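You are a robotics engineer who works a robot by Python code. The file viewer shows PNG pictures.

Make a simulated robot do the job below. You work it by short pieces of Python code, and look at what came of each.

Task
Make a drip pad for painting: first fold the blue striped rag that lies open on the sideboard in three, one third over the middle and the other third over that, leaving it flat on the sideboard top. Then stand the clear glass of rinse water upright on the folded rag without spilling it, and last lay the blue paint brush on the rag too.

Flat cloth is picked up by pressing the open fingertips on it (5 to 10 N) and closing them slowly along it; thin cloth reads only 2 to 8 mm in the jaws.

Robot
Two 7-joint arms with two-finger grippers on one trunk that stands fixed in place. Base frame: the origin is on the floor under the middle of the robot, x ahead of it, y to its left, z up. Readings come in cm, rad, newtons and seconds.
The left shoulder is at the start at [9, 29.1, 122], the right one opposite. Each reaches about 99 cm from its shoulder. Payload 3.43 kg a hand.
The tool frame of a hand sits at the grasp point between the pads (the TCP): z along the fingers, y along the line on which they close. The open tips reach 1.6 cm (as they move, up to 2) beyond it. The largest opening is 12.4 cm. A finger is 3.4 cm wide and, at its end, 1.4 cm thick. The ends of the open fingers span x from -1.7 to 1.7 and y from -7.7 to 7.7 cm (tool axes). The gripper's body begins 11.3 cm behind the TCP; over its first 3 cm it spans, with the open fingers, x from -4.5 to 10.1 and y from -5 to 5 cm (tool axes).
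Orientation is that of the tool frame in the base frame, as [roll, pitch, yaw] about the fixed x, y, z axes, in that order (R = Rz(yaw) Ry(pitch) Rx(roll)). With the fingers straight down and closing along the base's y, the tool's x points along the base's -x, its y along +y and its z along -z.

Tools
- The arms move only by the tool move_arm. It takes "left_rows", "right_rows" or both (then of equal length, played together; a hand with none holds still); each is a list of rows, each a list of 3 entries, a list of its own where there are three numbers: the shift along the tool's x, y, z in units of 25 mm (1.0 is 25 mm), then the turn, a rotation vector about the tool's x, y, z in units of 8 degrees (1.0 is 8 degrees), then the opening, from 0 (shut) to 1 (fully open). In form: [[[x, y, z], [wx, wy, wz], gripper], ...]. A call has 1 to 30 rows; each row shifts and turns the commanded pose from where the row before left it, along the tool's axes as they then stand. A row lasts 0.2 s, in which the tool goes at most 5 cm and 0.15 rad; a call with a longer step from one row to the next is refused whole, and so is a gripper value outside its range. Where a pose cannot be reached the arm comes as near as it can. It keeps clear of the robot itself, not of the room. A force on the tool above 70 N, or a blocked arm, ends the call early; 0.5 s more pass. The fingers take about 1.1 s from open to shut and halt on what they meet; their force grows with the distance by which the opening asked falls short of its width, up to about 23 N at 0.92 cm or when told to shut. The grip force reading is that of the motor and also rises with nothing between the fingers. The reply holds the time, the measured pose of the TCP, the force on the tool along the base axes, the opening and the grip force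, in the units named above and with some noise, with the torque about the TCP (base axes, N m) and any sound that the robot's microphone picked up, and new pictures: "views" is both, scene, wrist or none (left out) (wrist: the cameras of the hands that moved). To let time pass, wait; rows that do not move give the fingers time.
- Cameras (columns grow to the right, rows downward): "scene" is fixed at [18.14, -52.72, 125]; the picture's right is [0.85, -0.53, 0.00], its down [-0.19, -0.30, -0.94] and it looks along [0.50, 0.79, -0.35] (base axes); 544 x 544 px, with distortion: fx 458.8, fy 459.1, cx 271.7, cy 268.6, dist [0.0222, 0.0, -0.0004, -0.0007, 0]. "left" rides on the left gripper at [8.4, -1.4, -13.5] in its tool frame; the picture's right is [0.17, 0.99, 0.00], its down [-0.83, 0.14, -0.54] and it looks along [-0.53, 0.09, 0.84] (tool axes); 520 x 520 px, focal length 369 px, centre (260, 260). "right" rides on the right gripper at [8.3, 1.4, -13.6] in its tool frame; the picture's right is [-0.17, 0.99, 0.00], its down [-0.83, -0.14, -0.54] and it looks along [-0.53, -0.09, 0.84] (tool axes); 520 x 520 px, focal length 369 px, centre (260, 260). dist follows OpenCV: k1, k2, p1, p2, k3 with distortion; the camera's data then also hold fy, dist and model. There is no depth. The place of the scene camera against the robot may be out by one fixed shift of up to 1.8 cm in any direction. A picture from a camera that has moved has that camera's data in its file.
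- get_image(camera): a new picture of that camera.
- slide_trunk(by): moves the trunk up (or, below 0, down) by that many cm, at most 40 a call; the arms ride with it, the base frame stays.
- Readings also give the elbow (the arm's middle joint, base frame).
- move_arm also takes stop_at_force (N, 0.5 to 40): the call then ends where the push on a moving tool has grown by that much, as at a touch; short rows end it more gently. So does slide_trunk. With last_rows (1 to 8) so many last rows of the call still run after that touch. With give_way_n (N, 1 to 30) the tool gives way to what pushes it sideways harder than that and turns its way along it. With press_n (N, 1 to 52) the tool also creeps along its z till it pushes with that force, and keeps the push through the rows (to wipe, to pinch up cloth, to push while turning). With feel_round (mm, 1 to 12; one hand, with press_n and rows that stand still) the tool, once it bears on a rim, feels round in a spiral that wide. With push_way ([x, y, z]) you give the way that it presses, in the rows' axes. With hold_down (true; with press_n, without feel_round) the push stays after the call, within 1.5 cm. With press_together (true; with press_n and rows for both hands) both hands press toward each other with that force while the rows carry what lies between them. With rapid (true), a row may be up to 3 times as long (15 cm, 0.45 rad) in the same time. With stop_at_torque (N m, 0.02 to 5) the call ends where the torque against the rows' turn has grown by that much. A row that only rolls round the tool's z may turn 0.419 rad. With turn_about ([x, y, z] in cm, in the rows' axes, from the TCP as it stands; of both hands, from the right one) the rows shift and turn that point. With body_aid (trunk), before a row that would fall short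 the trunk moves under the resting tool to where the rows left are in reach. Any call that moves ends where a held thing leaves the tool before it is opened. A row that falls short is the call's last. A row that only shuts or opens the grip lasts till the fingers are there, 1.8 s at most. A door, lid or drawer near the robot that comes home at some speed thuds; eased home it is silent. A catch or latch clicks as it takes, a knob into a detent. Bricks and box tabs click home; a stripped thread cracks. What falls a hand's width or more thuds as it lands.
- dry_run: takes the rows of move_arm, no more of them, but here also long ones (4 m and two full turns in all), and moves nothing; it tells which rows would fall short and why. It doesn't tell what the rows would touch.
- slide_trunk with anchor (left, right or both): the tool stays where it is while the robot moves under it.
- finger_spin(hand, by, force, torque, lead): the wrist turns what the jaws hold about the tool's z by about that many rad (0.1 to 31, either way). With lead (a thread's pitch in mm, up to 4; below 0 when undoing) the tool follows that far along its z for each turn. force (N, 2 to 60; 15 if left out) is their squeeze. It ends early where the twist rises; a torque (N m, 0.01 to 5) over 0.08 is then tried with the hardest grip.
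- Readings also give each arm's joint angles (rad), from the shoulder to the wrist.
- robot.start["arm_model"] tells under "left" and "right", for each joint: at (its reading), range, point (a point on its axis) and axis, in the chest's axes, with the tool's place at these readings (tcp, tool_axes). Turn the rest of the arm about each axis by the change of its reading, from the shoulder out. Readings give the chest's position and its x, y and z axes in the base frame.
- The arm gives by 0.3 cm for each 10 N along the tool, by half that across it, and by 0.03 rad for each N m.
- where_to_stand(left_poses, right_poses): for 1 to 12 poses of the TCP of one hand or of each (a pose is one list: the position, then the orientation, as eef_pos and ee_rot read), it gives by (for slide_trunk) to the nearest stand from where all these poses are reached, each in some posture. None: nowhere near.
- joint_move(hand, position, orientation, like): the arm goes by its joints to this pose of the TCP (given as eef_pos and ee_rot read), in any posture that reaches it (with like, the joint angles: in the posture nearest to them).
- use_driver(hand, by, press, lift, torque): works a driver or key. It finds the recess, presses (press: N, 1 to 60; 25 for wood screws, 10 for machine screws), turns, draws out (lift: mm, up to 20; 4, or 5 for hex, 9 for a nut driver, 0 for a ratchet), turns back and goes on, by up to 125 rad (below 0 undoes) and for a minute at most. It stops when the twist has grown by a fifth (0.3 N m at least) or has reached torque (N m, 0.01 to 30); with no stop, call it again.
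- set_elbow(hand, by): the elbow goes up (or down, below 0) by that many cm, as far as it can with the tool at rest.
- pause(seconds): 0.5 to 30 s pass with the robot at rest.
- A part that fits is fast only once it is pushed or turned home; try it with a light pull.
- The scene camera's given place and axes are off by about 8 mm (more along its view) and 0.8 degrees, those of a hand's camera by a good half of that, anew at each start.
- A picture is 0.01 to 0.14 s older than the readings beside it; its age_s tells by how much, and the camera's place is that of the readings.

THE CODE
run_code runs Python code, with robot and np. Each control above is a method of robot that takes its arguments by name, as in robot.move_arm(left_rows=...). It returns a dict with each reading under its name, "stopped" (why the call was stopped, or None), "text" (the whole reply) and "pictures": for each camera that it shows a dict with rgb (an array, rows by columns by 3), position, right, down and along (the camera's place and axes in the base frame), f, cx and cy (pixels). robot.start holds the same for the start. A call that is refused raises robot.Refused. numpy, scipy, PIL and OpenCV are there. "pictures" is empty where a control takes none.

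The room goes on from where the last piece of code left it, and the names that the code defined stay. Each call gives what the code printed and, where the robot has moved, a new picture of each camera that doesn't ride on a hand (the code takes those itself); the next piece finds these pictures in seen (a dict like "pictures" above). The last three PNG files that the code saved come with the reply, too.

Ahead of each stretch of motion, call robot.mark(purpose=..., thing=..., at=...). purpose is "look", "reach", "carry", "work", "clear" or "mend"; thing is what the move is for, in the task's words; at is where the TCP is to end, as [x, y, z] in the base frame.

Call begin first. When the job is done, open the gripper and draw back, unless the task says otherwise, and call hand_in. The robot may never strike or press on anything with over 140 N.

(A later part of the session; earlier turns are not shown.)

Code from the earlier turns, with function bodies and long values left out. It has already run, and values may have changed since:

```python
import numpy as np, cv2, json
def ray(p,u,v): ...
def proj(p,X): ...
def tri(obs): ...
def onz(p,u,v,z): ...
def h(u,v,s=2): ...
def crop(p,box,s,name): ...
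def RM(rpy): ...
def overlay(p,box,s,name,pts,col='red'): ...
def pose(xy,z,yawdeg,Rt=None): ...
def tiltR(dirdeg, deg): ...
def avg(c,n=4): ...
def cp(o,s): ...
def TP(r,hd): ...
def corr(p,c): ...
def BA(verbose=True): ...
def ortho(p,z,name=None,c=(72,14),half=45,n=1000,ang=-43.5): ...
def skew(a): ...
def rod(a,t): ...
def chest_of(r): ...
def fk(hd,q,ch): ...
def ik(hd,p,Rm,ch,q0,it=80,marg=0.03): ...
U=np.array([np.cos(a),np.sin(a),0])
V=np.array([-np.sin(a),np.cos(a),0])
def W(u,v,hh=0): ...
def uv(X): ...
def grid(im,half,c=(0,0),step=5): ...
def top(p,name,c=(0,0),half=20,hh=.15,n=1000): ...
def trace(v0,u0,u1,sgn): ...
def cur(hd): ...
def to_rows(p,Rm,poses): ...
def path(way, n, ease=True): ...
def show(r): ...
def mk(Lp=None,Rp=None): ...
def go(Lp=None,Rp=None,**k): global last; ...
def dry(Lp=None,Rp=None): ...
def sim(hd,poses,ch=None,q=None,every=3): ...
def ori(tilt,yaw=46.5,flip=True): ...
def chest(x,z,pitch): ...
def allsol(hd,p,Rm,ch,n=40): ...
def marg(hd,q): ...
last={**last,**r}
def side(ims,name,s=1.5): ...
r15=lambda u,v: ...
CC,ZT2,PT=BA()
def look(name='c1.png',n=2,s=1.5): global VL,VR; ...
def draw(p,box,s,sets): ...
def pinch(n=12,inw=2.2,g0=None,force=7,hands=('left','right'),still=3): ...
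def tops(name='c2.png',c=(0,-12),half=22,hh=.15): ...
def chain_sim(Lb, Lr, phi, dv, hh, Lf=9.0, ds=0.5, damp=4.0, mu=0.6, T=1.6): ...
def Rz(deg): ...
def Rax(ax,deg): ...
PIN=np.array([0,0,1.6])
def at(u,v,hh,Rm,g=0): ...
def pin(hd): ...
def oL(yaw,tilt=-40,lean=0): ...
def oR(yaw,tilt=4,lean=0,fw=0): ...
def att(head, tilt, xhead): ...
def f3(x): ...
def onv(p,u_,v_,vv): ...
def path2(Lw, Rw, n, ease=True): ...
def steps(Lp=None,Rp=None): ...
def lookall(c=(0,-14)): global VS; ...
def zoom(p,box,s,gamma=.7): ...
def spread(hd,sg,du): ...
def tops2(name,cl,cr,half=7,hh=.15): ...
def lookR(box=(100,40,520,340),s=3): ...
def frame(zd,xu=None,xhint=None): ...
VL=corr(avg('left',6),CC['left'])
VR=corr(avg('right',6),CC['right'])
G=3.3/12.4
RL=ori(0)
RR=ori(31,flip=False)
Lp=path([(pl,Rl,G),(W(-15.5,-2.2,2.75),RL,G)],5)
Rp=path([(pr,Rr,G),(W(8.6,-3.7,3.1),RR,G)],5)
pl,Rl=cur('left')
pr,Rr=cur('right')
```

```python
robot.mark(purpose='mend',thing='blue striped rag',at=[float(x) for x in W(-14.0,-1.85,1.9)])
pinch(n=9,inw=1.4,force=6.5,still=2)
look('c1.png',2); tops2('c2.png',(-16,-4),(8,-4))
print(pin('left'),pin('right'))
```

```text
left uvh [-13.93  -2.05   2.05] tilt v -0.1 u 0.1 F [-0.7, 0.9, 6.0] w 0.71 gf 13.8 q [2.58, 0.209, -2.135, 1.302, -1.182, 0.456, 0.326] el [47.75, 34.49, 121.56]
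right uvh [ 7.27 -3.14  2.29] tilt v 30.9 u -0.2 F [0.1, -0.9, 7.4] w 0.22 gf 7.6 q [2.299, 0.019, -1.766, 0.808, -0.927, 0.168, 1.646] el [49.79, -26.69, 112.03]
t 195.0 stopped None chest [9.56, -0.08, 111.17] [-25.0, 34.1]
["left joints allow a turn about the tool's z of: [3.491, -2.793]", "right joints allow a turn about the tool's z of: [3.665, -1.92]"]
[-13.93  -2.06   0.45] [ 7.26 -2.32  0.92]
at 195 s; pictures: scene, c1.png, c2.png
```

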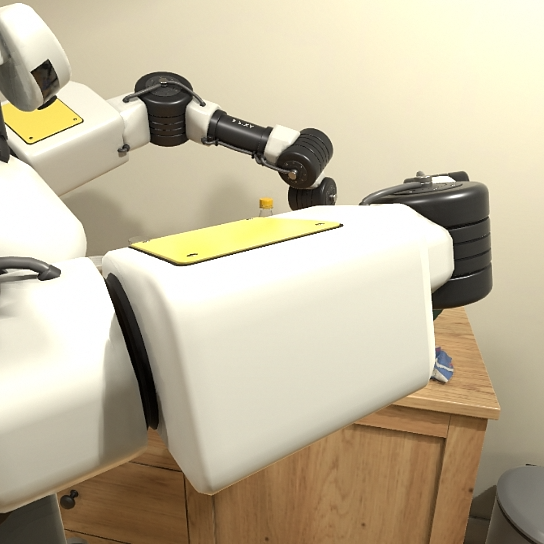

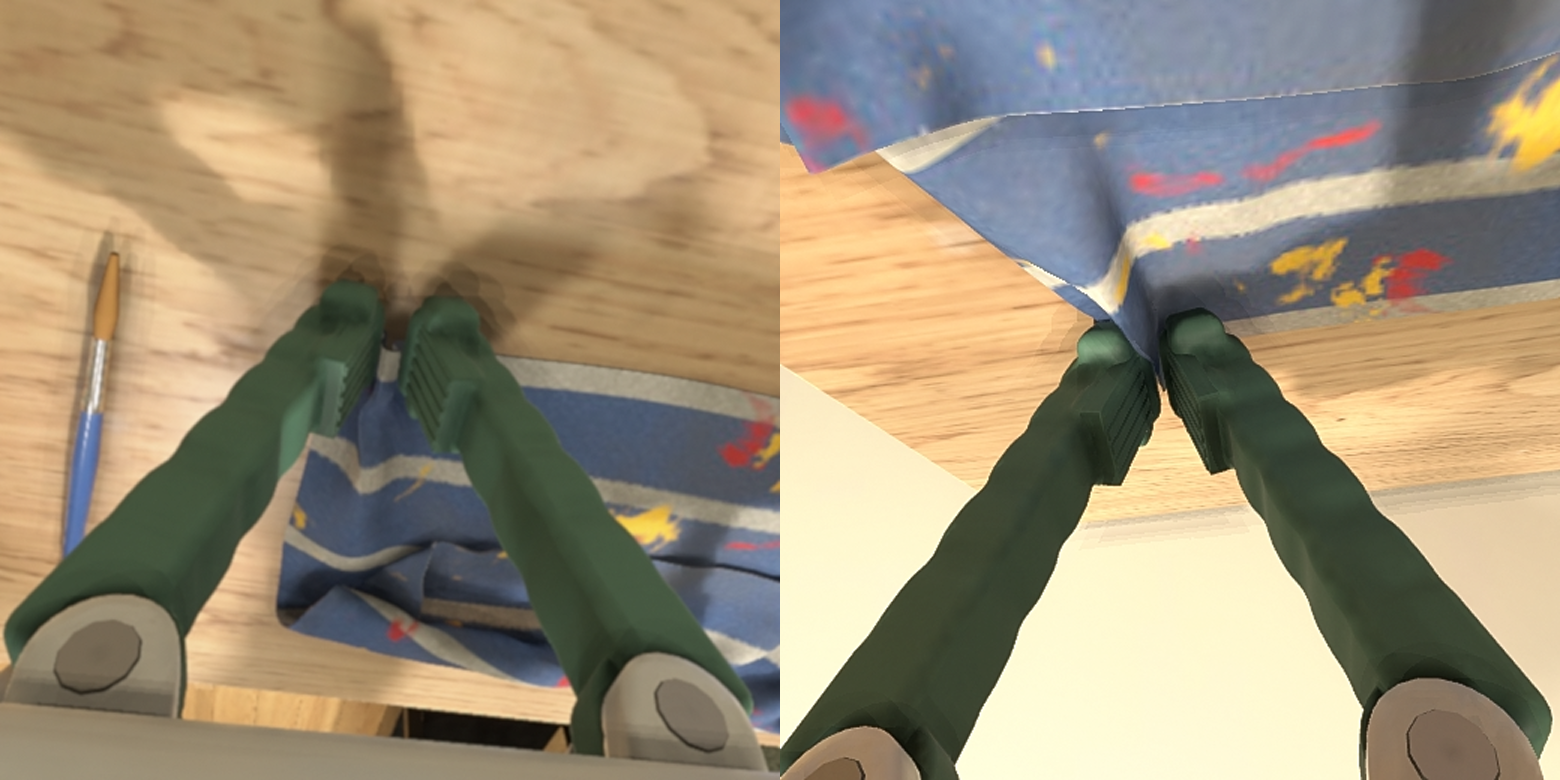

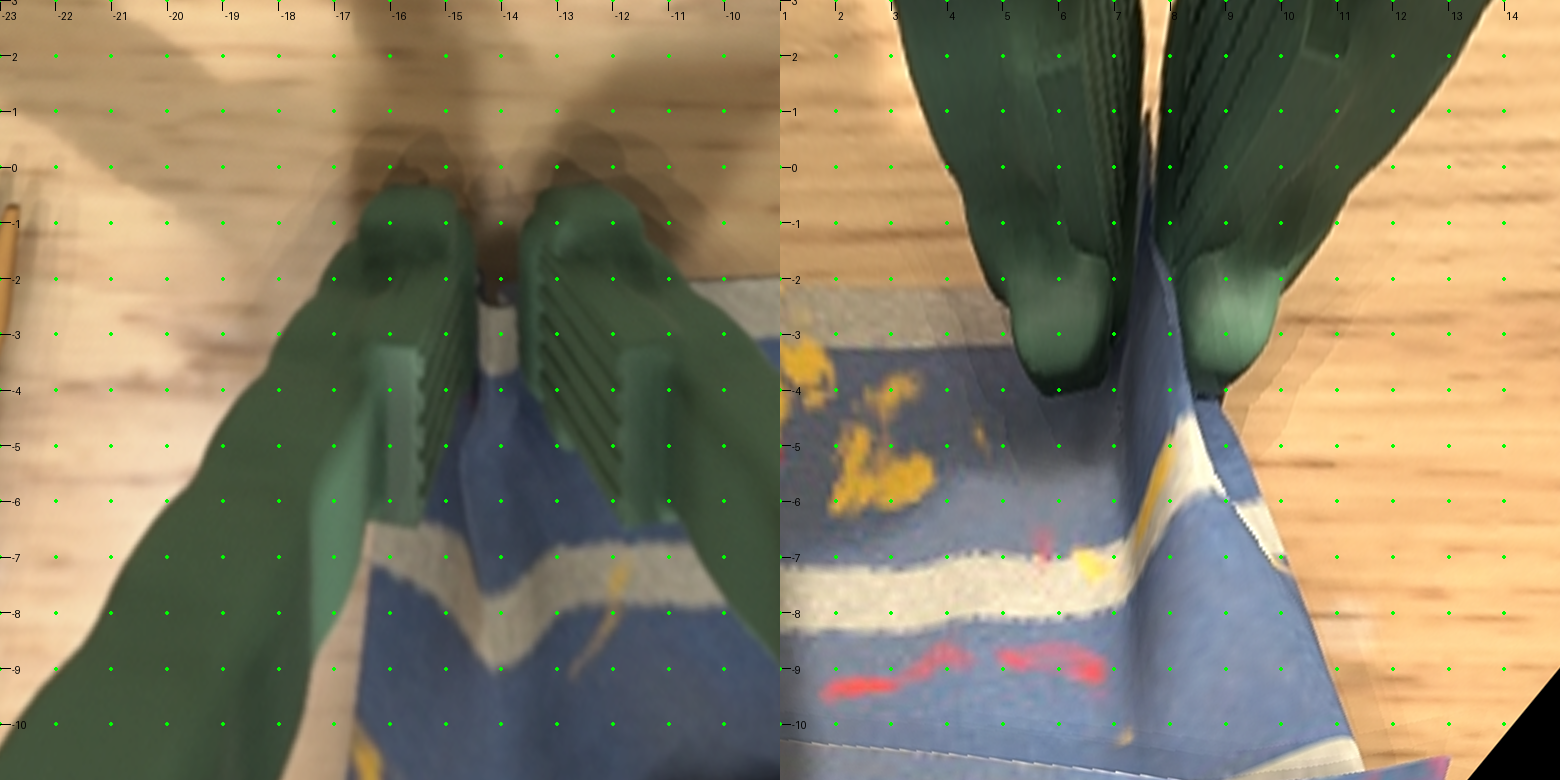

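```python
pl,Rl=cur('left'); pr,Rr=cur('right')
uL,uR=-13.6,7.6
Lw=[(pl,RL,0),at(uL,-2.5,10,RL),at(uL,-2.5,32.5,RL)]
Rw=[(pr,RR,0),at(uR,-2.7,10,RR),at(uR,-2.7,32.5,RR)]
Lp,Rp=path2(Lw,Rw,18)
dry(Lp,Rp); print(steps(Lp,Rp))
Lw2=[Lw[-1],at(uL,-22,9.5,RL),at(uL,-16,7,RL),at(uL,-13,1,RL)]
Rw2=[Rw[-1],at(uR,-22,9.5,RR),at(uR,-16,7,RR),at(uR,-13,1,RR)]
a,b=path2(Lw,Rw,8); c,d=path2(Lw2,Rw2,20)
dry(a+c,b+d)
```

```text
left hand would fall short: row 14, 15, 16, 17, 18 (row 14: joint 1, 5 at its end (1 is at the shoulder); short by 0.9 cm and 0.0 rad; the last pose is in reach with the trunk moved by 10.0 cm; with body_aid the robot looks for a place from which the rows are in reach)
[(1.98, 0.004), (1.96, 0.004)]
left hand would fall short: row 7, 8 (row 7: joint 1, 5 at its end (1 is at the shoulder); short by 3.5 cm and 0.0 rad; another posture of the arm reaches the last pose; with body_aid the robot looks for a place from which the rows are in reach)
right hand would fall short: row 10, 11, 12, 13, 14, 15, 16, 17, 18, 19, 20, 21 (row 10: joint 4, 5 at its end (1 is at the shoulder); short by 2.3 cm and 0.0 rad; another posture of the arm reaches the last pose; with body_aid the robot looks for a place from which the rows are in reach)
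at 195 s; pictures: scene
```

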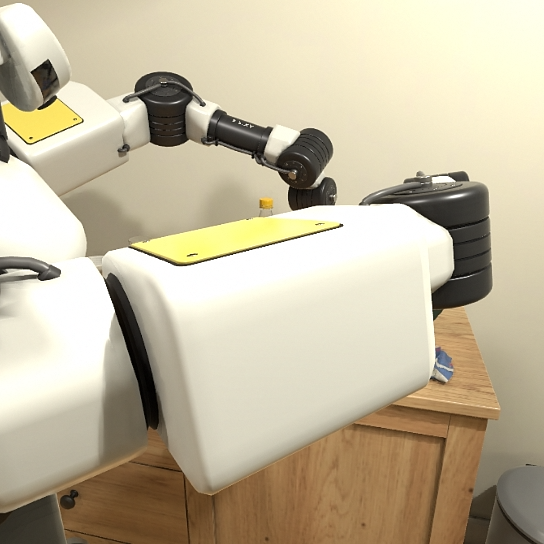

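```python
for lean,fw,tr in[(20,0,50),(15,10,55),(25,10,60),(20,15,55)]:
    RLt=Rax(U,fw)@Rax(V,-lean)@RL; RRt=ori(tr,flip=False)
    RLm=Rax(U,fw*.3)@Rax(V,-lean*.3)@RL; RRm=ori(31+(tr-31)*.35,flip=False)
    Lw=[(pl,RL,0),at(uL,-2.5,10,RLm),at(uL,-2.5,32.5,RLt)]
    Rw=[(pr,RR,0),at(uR,-2.7,10,RRm),at(uR,-2.7,32.5,RRt)]
    Lw2=[Lw[-1],at(uL,-22,9.5,RLm),at(uL,-16,7,RL),at(uL,-13,1,RL)]
    Rw2=[Rw[-1],at(uR,-22,9.5,RRm),at(uR,-16,7,RR),at(uR,-13,1,RR)]
    a,b=path2(Lw,Rw,10); c,d=path2(Lw2,Rw2,20)
    print(lean,fw,tr); dry(a+c,b+d)
sim('left',a+c); sim('right',b+d)
```

```text
20 0 50
every row is in reach
15 10 55
left hand would fall short: row 9, 10 (row 9: joint 1, 5 at its end (1 is at the shoulder); short by 1.2 cm and 0.0 rad; another posture of the arm reaches the last pose; with body_aid the robot looks for a place from which the rows are in reach)
25 10 60
every row is in reach
20 15 55
left hand would fall short: row 10 (row 10: joint 1, 5 at its end (1 is at the shoulder); short by 2.0 cm and 0.017 rad; another posture of the arm reaches the last pose; with body_aid the robot looks for a place from which the rows are in reach)
left 2 [ 2.74  0.27 -2.06  1.45 -1.22  0.42  0.4 ] err 0.00 0.000 elbow [ 44.97  36.56 126.96]
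left 5 [ 2.91  0.32 -1.99  1.52 -1.27  0.42  0.41] err 0.00 0.000 elbow [ 41.09  38.34 132.45]
left 8 [ 2.97  0.36 -1.79  1.48 -1.46  0.35  0.32] err 0.00 0.000 elbow [ 39.19  39.52 134.31]
left 11 [ 2.97  0.32 -1.72  1.62 -1.46  0.33  0.51] err 0.00 0.000 elbow [ 39.33  38.16 134.69]
left 14 [ 2.89  0.24 -1.67  1.76 -1.44  0.31  0.75] err 0.00 0.000 elbow [ 41.44  34.96 133.13]
left 17 [ 2.81  0.16 -1.67  1.8  -1.41  0.29  0.87] err 0.00 0.000 elbow [ 43.5   32.16 130.78]
left 20 [ 2.73  0.13 -1.7   1.79 -1.39  0.28  0.9 ] err 0.02 0.000 elbow [ 45.16  30.66 128.13]
left 23 [ 2.67  0.11 -1.75  1.73 -1.37  0.3   0.86] err 0.01 0.001 elbow [ 46.36  30.16 125.73]
left 26 [ 2.62  0.15 -1.85  1.54 -1.37  0.39  0.62] err 0.00 0.000 elbow [ 47.14  31.72 123.64]
left 29 [ 2.54  0.17 -1.91  1.51 -1.31  0.32  0.57] err 0.00 0.000 elbow [ 48.14  32.56 120.41]
right 2 [ 2.37  0.18 -1.66  1.06 -0.9   0.08  1.72] err 0.00 0.000 elbow [ 49.25 -32.78 114.98]
right 5 [ 2.47  0.26 -1.57  1.17 -0.91  0.07  1.76] err 0.00 0.000 elbow [ 48.14 -35.86 118.71]
right 8 [ 2.55  0.29 -1.5   1.18 -0.91  0.09  1.79] err 0.00 0.000 elbow [ 46.9 -37.2 122.1]
right 11 [ 2.54  0.47 -1.47  1.46 -0.93  0.02  1.86] err 0.00 0.000 elbow [ 45.17 -43.74 120.94]
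right 14 [ 2.48  0.65 -1.47  1.72 -0.95 -0.03  1.9 ] err 0.00 0.000 elbow [ 42.75 -49.77 118.17]
right 17 [ 2.43  0.73 -1.5   1.84 -0.96 -0.07  1.9 ] err 0.00 0.000 elbow [ 41.35 -52.44 116.06]
right 20 [ 2.38  0.74 -1.54  1.85 -0.96 -0.09  1.89] err 0.02 0.000 elbow [ 41.42 -52.67 114.65]
right 23 [ 2.37  0.68 -1.58  1.8  -0.99 -0.09  1.88] err 0.03 0.000 elbow [ 42.71 -51.01 114.13]
right 26 [ 2.37  0.44 -1.63  1.48 -1.05 -0.01  1.83] err 0.00 0.000 elbow [ 47.03 -42.55 114.85]
right 29 [ 2.29  0.37 -1.68  1.38 -0.97 -0.04  1.78] err 0.00 0.000 elbow [ 48.07 -40.28 111.83]
at 195 s; pictures: scene
```

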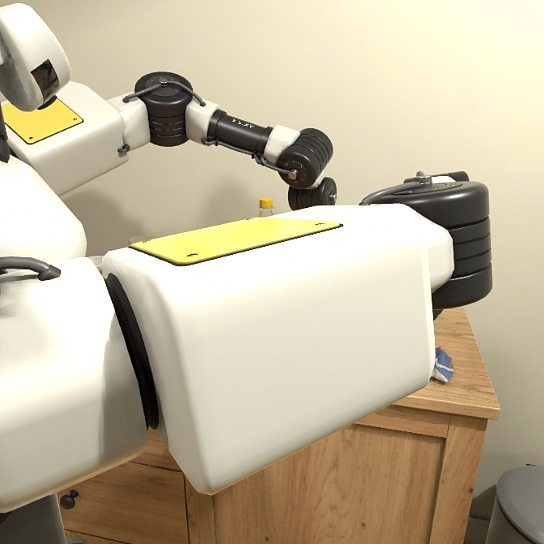

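```python
lean,fw,tr=22,0,50
RLt=Rax(U,fw)@Rax(V,-lean)@RL; RRt=ori(tr,flip=False)
RLm=Rax(U,fw*.3)@Rax(V,-lean*.3)@RL; RRm=ori(31+(tr-31)*.35,flip=False)
uL,uR=-13.5,7.6
Lw=[(pl,RL,0),at(uL,-2.5,10,RLm),at(uL,-2.5,32.5,RLt)]
Rw=[(pr,RR,0),at(uR,-2.7,10,RRm),at(uR,-2.7,32.5,RRt)]
Lp,Rp=path2(Lw,Rw,18)
dry(Lp,Rp); print(steps(Lp,Rp))
robot.mark(purpose='mend',thing='blue striped rag',at=[float(x) for x in Lw[-1][0]])
go(Lp,Rp)
look('c1.png',2)
VS=corr(avg('scene',3),CC['scene']); crop(VS,(250,150,500,420),4,'c2.png')
print(pin('left'),pin('right'))
```

```text
every row is in reach
[(1.97, 0.024), (1.94, 0.022)]
left uvh [-14.25  -2.48  33.49] tilt v 0.3 u 21.7 F [0.4, -0.1, 0.0] w 0.18 gf 22.8 q [2.962, 0.415, -1.791, 1.339, -1.41, 0.555, 0.253] el [38.84, 41.59, 133.85]
right uvh [ 7.46 -3.65 33.06] tilt v 50.0 u 0.0 F [-0.1, 0.6, 0.9] w 0.18 gf 7.5 q [2.613, 0.225, -1.504, 1.058, -1.0, 0.162, 1.765] el [46.38, -34.28, 124.25]
t 199.2 stopped None chest [9.61, 0.03, 111.27] [-25.0, 34.1]
["left joints allow a turn about the tool's z of: [3.142, -2.618]", "right joints allow a turn about the tool's z of: [1.571, -5.236]"]
[-13.66  -2.48  32.  ] [ 7.46 -2.42 32.03]
at 201 s; pictures: scene, c1.png, c2.png
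```

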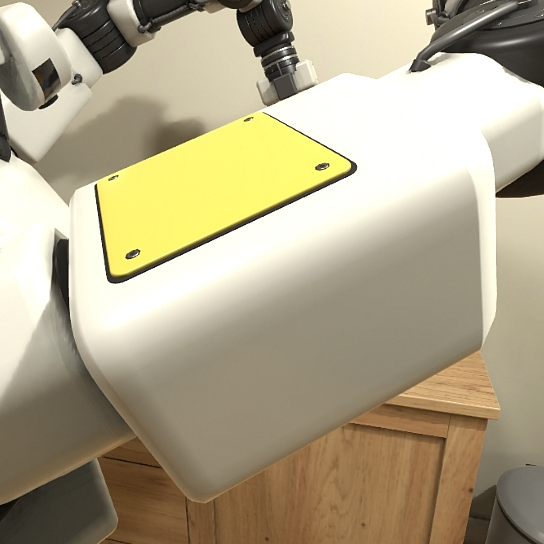

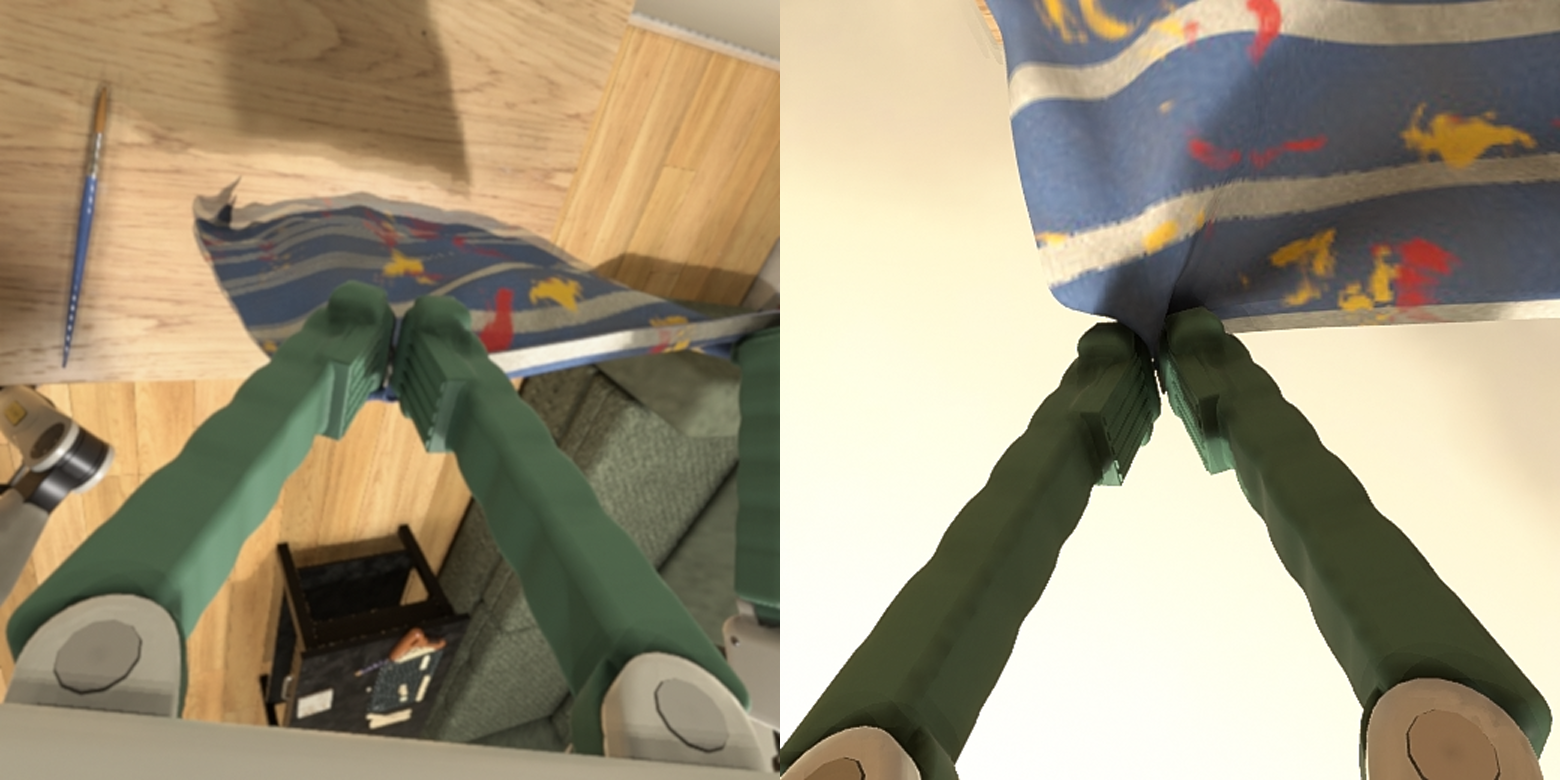

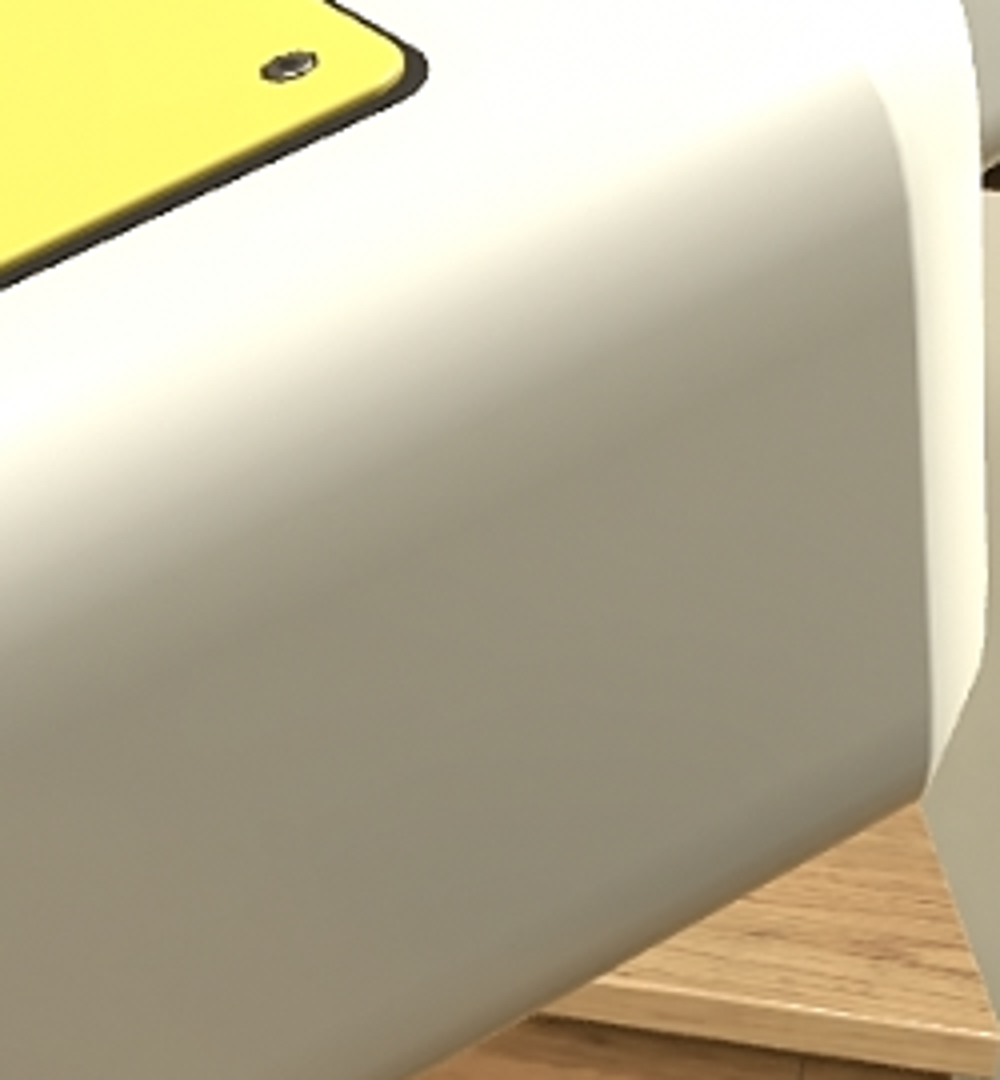

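```python
import time
ims=[]
for i in range(3):
    p=corr(robot.get_image(camera='left')['pictures']['left'],CC['left']); ims.append(p); print(p.get('age_s'))
from PIL import Image
out=Image.new('RGB',(1500,3*500))
for i,p in enumerate(ims):
    out.paste(Image.fromarray(p['rgb'].astype(np.uint8)).crop((115,105,415,205)).resize((1500,500),Image.BICUBIC),(0,500*i))
out.save('c1.png')
VL=ims[-1]
```

```text
0.034
0.034
0.034
at 201 s; pictures: c1.png
```

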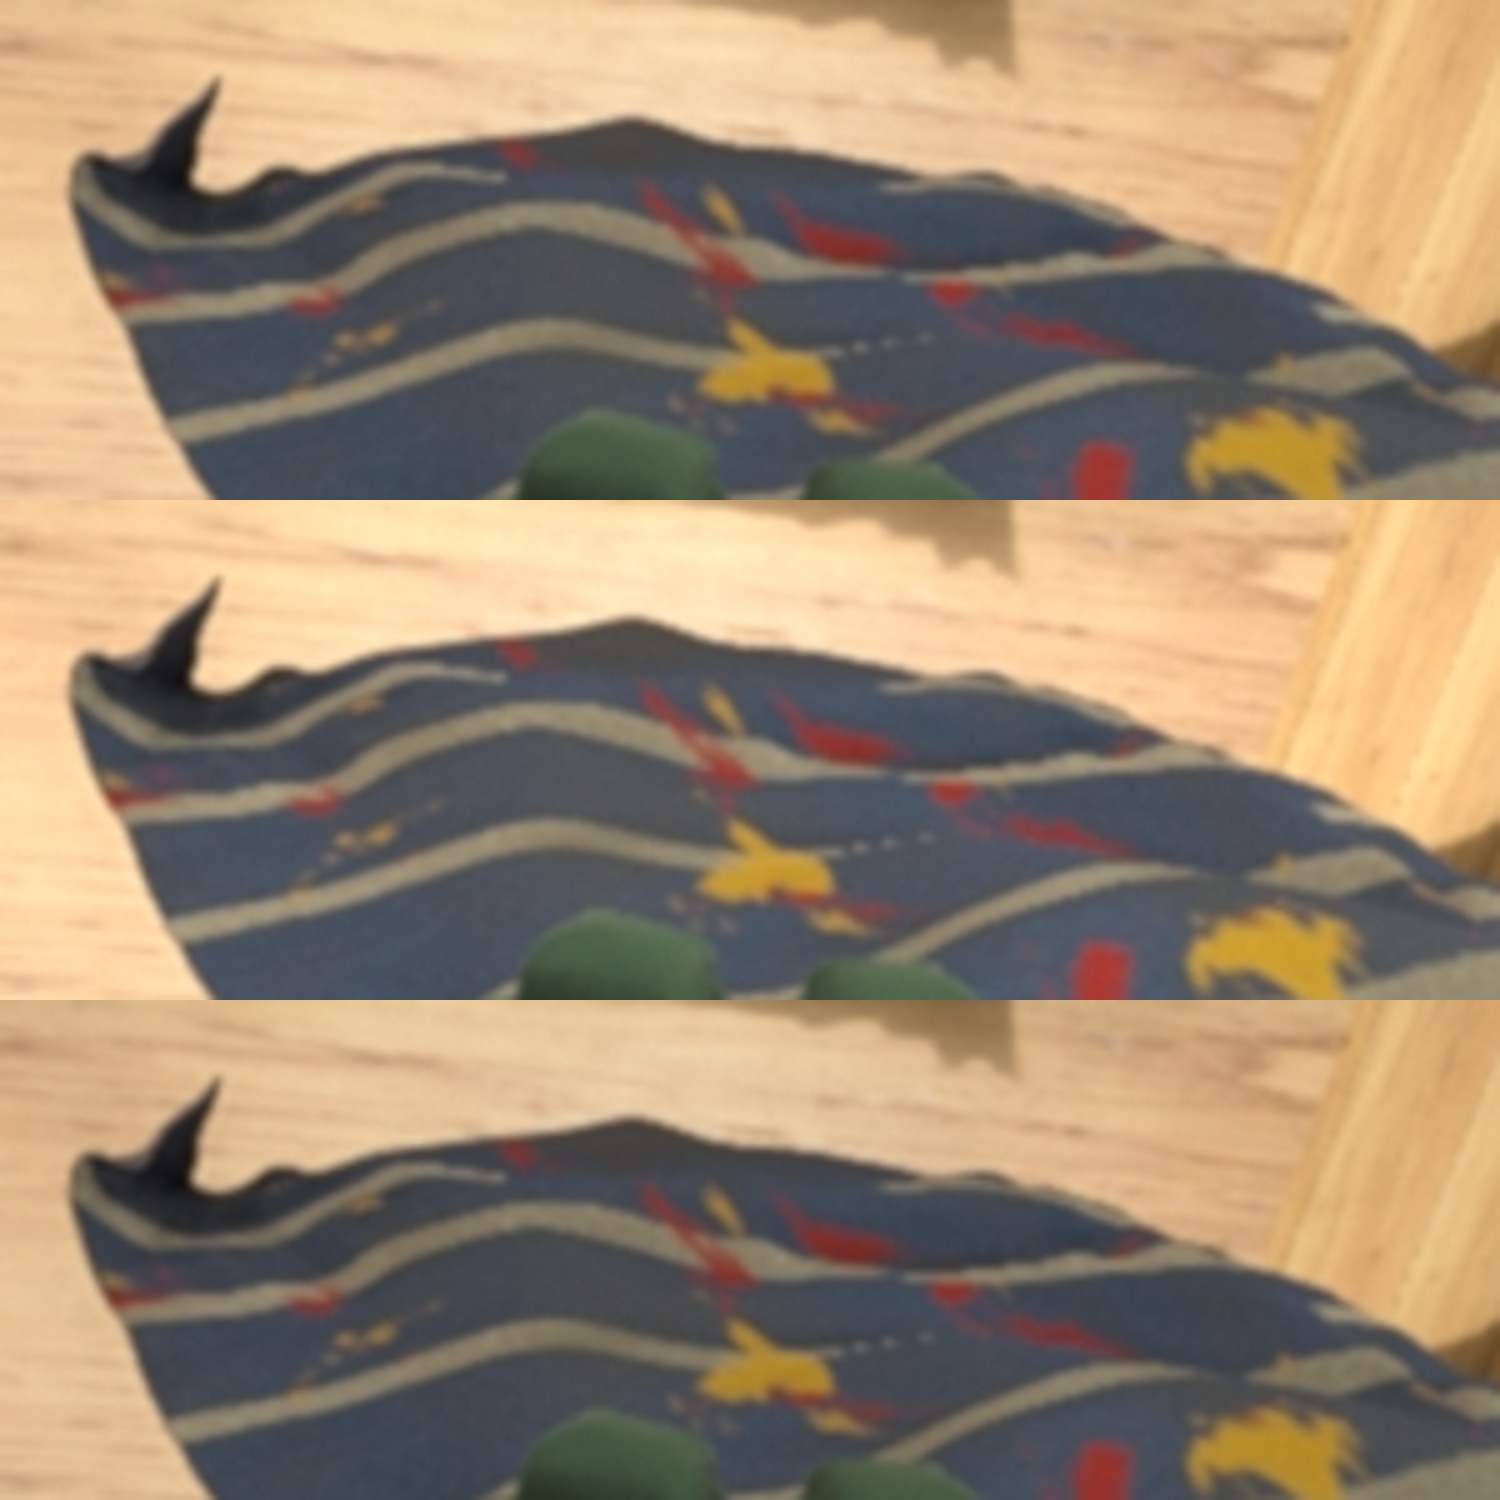

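```python
def oL(f): return Rax(V,-22*f)@RL
def oRr(f): return ori(31+19*f,flip=False)
pl,Rl=cur('left'); pr,Rr=cur('right')
uL,uR=-13.5,7.6
way=[(-1.3,29.8,1.0),(-3.8,27.6,.95),(-10.0,22.5,.8)]
Lw=[(pl,Rl,0)]+[at(uL,v,hh,oL(f)) for v,hh,f in way]
Rw=[(pr,Rr,0)]+[at(uR,v,hh,oRr(f)) for v,hh,f in way]
Lp,Rp=path2(Lw,Rw,14)
dry(Lp,Rp); print(steps(Lp,Rp))
print([tuple(np.round(uv(p+R@PIN)[1:],1)) for p,R,g in Lp])
```

```text
every row is in reach
[(1.21, 0.008), (1.2, 0.007)]
[(np.float64(-1.8), np.float64(31.2)), (np.float64(-1.4), np.float64(30.4)), (np.float64(-1.3), np.float64(29.7)), (np.float64(-1.8), np.float64(29.0)), (np.float64(-2.8), np.float64(28.3)), (np.float64(-3.8), np.float64(27.6)), (np.float64(-4.6), np.float64(26.9)), (np.float64(-5.5), np.float64(26.2)), (np.float64(-6.3), np.float64(25.5)), (np.float64(-7.1), np.float64(24.8)), (np.float64(-7.9), np.float64(24.2)), (np.float64(-8.6), np.float64(23.6)), (np.float64(-9.3), np.float64(23.0)), (np.float64(-10.0), np.float64(22.5))]
at 201 s; pictures: scene
```

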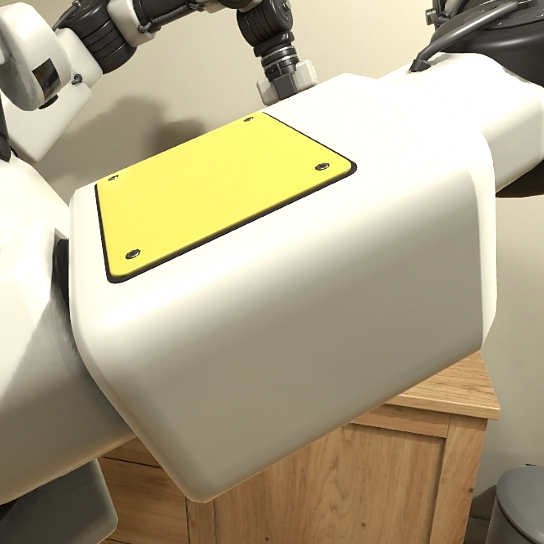

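```python
way=[(-0.8,30.2,1.0),(-4.2,27.8,.95),(-10.6,22.5,.8)]
Lw=[(pl,Rl,0)]+[at(uL,v,hh,oL(f)) for v,hh,f in way]
Rw=[(pr,Rr,0)]+[at(uR,v,hh,oRr(f)) for v,hh,f in way]
Lp,Rp=path2(Lw,Rw,14)
dry(Lp,Rp); print(steps(Lp,Rp))
robot.mark(purpose='work',thing='blue striped rag',at=[float(x) for x in Lw[-1][0]])
go(Lp,Rp)
look('c1.png',2)
top(VL,'c2.png',c=(-4,-6),half=20)
print(pin('left'),pin('right'))
```

```text
every row is in reach
[(1.38, 0.008), (1.37, 0.007)]
left uvh [-13.78 -10.45  24.1 ] tilt v -0.1 u 17.6 F [0.1, -0.5, 0.2] w 0.18 gf 22.5 q [2.852, 0.401, -1.752, 1.662, -1.299, 0.422, 0.581] el [41.57, 41.1, 131.27]
right uvh [  7.77 -11.84  23.44] tilt v 46.2 u -0.2 F [0.4, -0.1, -0.2] w 0.18 gf 7.5 q [2.482, 0.469, -1.494, 1.477, -0.995, 0.014, 1.838] el [45.89, -43.51, 119.59]
t 204.1 stopped None chest [9.64, -0.08, 111.5] [-25.0, 34.1]
["left joints allow a turn about the tool's z of: [3.491, -2.443]", "right joints allow a turn about the tool's z of: [1.222, -5.236]"]
[-13.3  -10.45  22.58] [  7.77 -10.68  22.33]
at 205 s; pictures: scene, c1.png, c2.png
```

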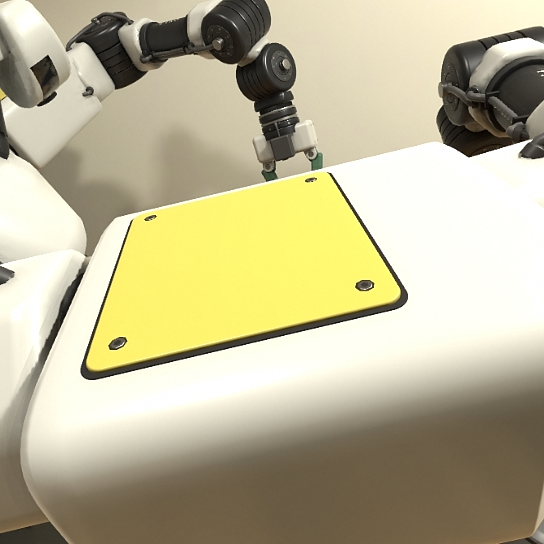

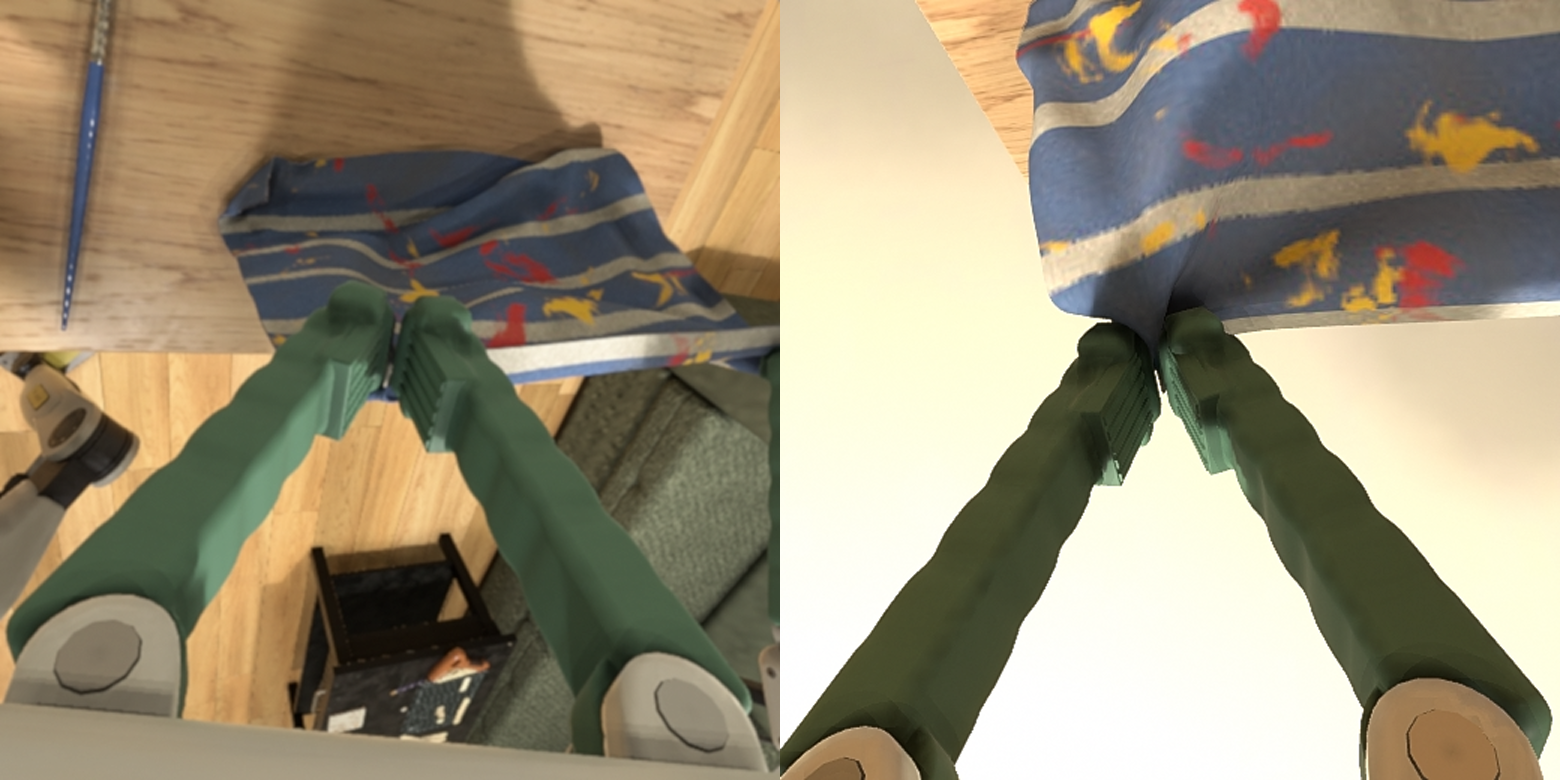

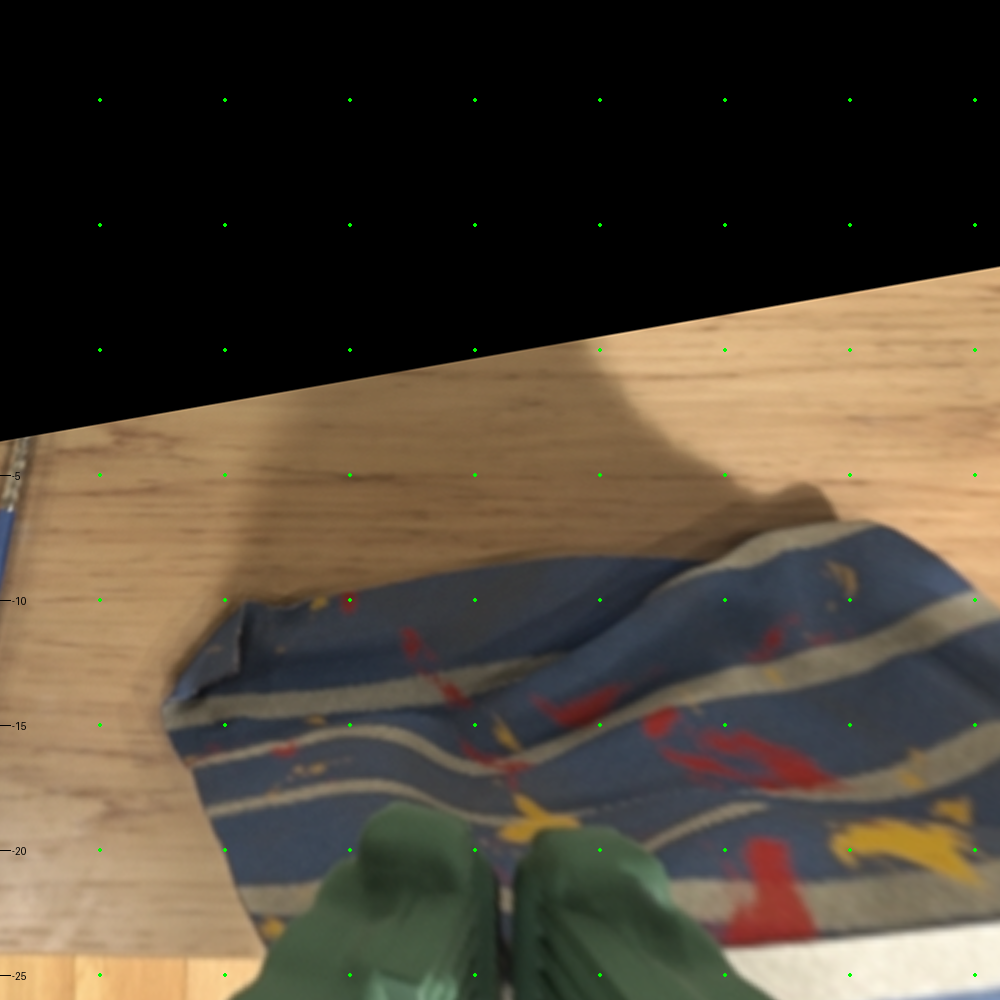

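```python
look('c1.png',4)
crop(VL,(130,70,520,270),4,'c2.png')
print(uv(np.array(VL['position'])),uv(np.array(VR['position'])))
crop(VR,(80,0,520,250),3.5,'c3.png')
```

```text
[-19.34  -2.42  37.28] [  6.23 -27.55  26.52]
Traceback (most recent call last):
  File "code69", line 4, in <module>
    crop(VR,(80,0,520,250),3.5,'c3.png')
    ~~~~^^^^^^^^^^^^^^^^^^^^^^^^^^^^^^^^
  File "code2", line 33, in crop
    im=Image.fromarray(p['rgb']).crop(box); im=im.resize((im.width*s,im.height*s),Image.BICUBIC); im.save(name)
                                               ~~~~~~~~~^^^^^^^^^^^^^^^^^^^^^^^^^^^^^^^^^^^^^^^^
TypeError: 'float' object cannot be interpreted as an integer
at 210 s; pictures: c1.png, c2.png
```

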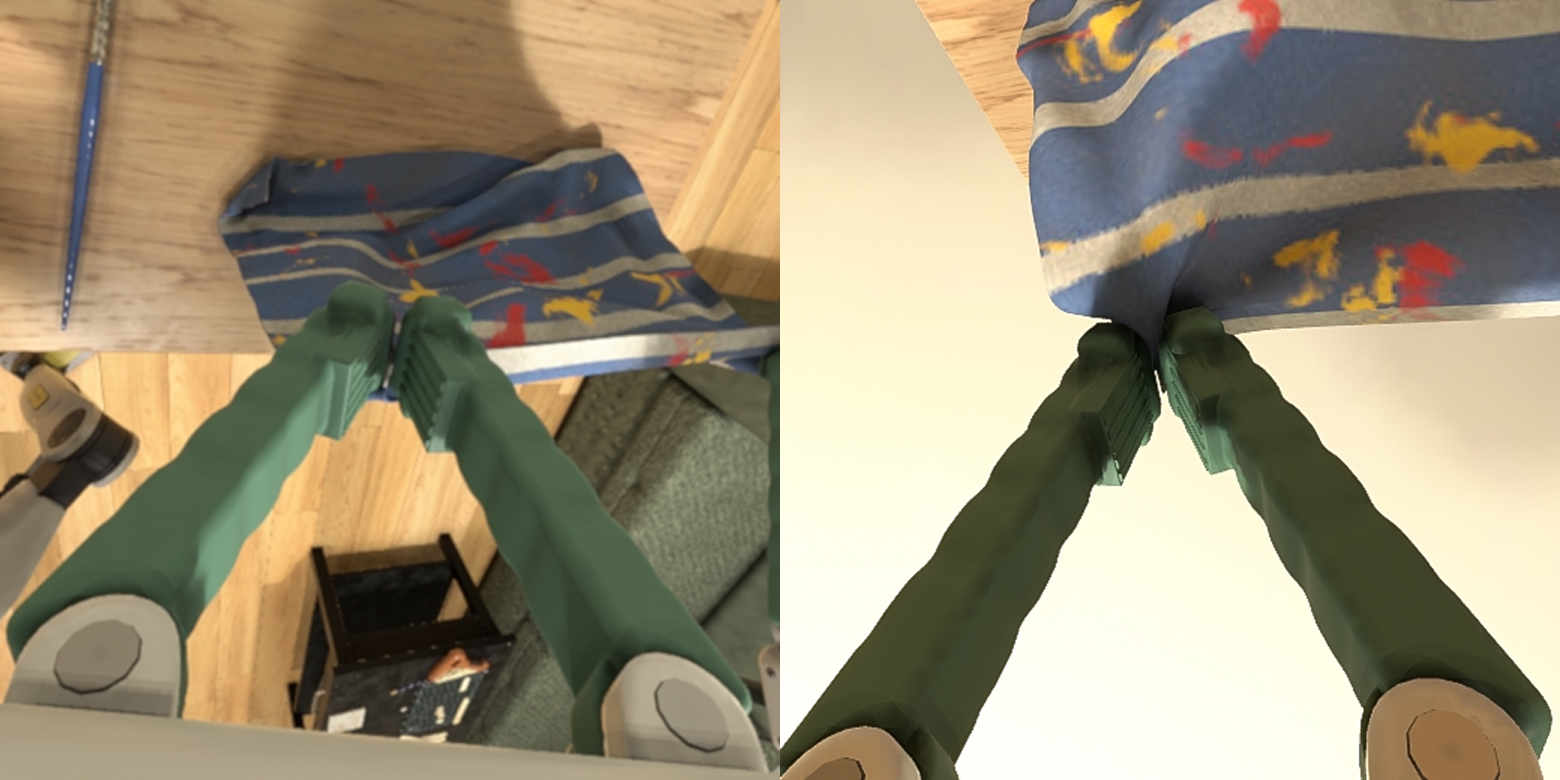

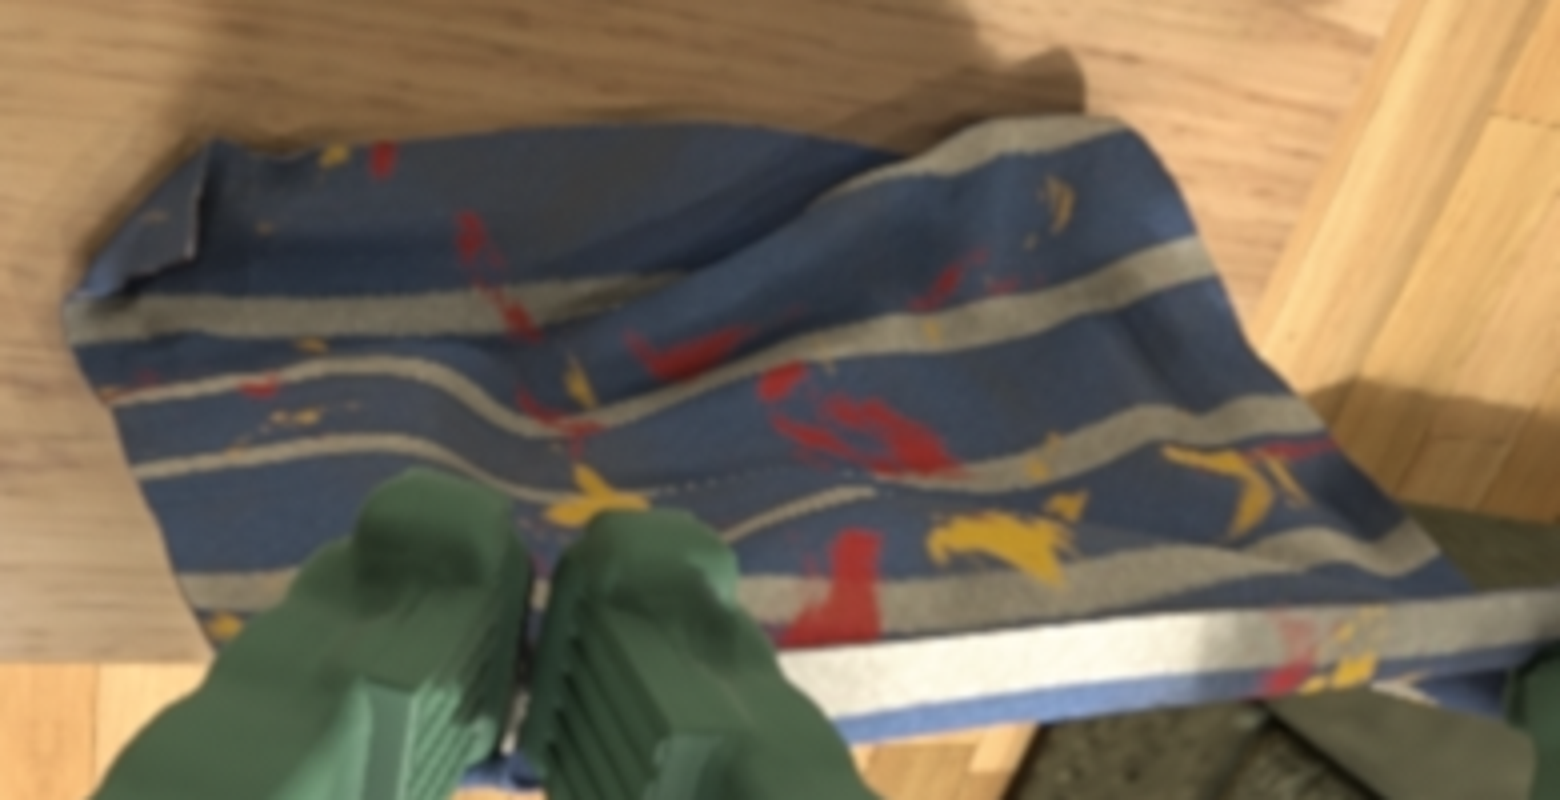

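```python
pl,Rl=cur('left'); pr,Rr=cur('right')
def oL2(l,fw=0): return Rax(U,fw)@Rax(V,-l)@RL
def oR2(t): return ori(t,flip=False)
for l,t in[(25,60),(30,65),(30,72)]:
    Lw=[(pl,Rl,0),at(uL,-8,28.5,oL2(22)),at(uL,-2,30.2,oL2(l-2)),at(uL,7,30,oL2(l))]
    Rw=[(pr,Rr,0),at(uR,-8,28.7,oR2(52)),at(uR,-2,30.8,oR2(t-7)),at(uR,7,30.8,oR2(t))]
    Lw2=[Lw[-1],at(uL,5,28.2,oL2(l)),at(uL,-1,25.8,oL2(l-4)),at(uL,-5.5,22,oL2(20))]
    Rw2=[Rw[-1],at(uR,5,29,oR2(t)),at(uR,-1,26.3,oR2(t-7)),at(uR,-5.5,22,oR2(50))]
    a,b=path2(Lw,Rw,14); c,d=path2(Lw2,Rw2,14)
    print(l,t); dry(a+c,b+d)
```

```text
25 60
every row is in reach
30 65
every row is in reach
30 72
every row is in reach
at 214 s; pictures: scene
```

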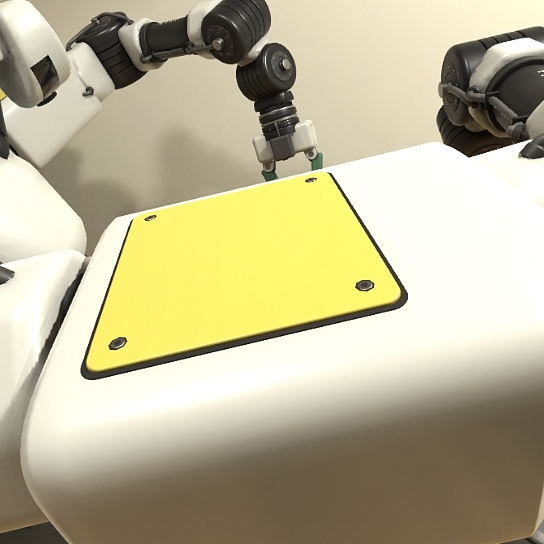

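```python
l,t=25,60
Lw=[(pl,Rl,0),at(uL,-9,28.5,oL2(22)),at(uL,-2,30.5,oL2(l-2)),at(uL,7,30.2,oL2(l))]
Rw=[(pr,Rr,0),at(uR,-9,28.7,oR2(52)),at(uR,-2,31,oR2(t-5)),at(uR,7,30.8,oR2(t))]
Lp,Rp=path2(Lw,Rw,15); dry(Lp,Rp); print(steps(Lp,Rp))
robot.mark(purpose='mend',thing='blue striped rag',at=[float(x) for x in Lw[-1][0]])
go(Lp,Rp)
look('c1.png',1); look('c1.png',1)
crop(VL,(100,70,520,270),4,'c2.png')
print(pin('left'),pin('right'))
```

```text
every row is in reach
[(1.98, 0.018), (1.96, 0.024)]
left uvh [-14.37   7.08  31.68] tilt v -0.2 u 25.1 F [0.1, -0.6, 0.9] w 0.18 gf 22.5 q [2.913, 0.457, -1.927, 1.145, -1.318, 0.6, 0.03] el [39.99, 43.54, 131.61]
right uvh [ 7.77  5.61 31.64] tilt v 60.0 u 0.0 F [-1.0, 1.0, 0.3] w 0.18 gf 7.7 q [2.51, 0.052, -1.532, 0.78, -0.742, 0.159, 1.655] el [48.06, -27.98, 120.83]
t 221.5 stopped None chest [9.62, 0.02, 111.52] [-25.0, 34.1]
["left joints allow a turn about the tool's z of: [2.967, -2.967]", "right joints allow a turn about the tool's z of: [1.92, -2.967]"]
[-13.69   7.08  30.23] [ 7.77  7.   30.84]
at 224 s; pictures: scene, c1.png, c2.png
```

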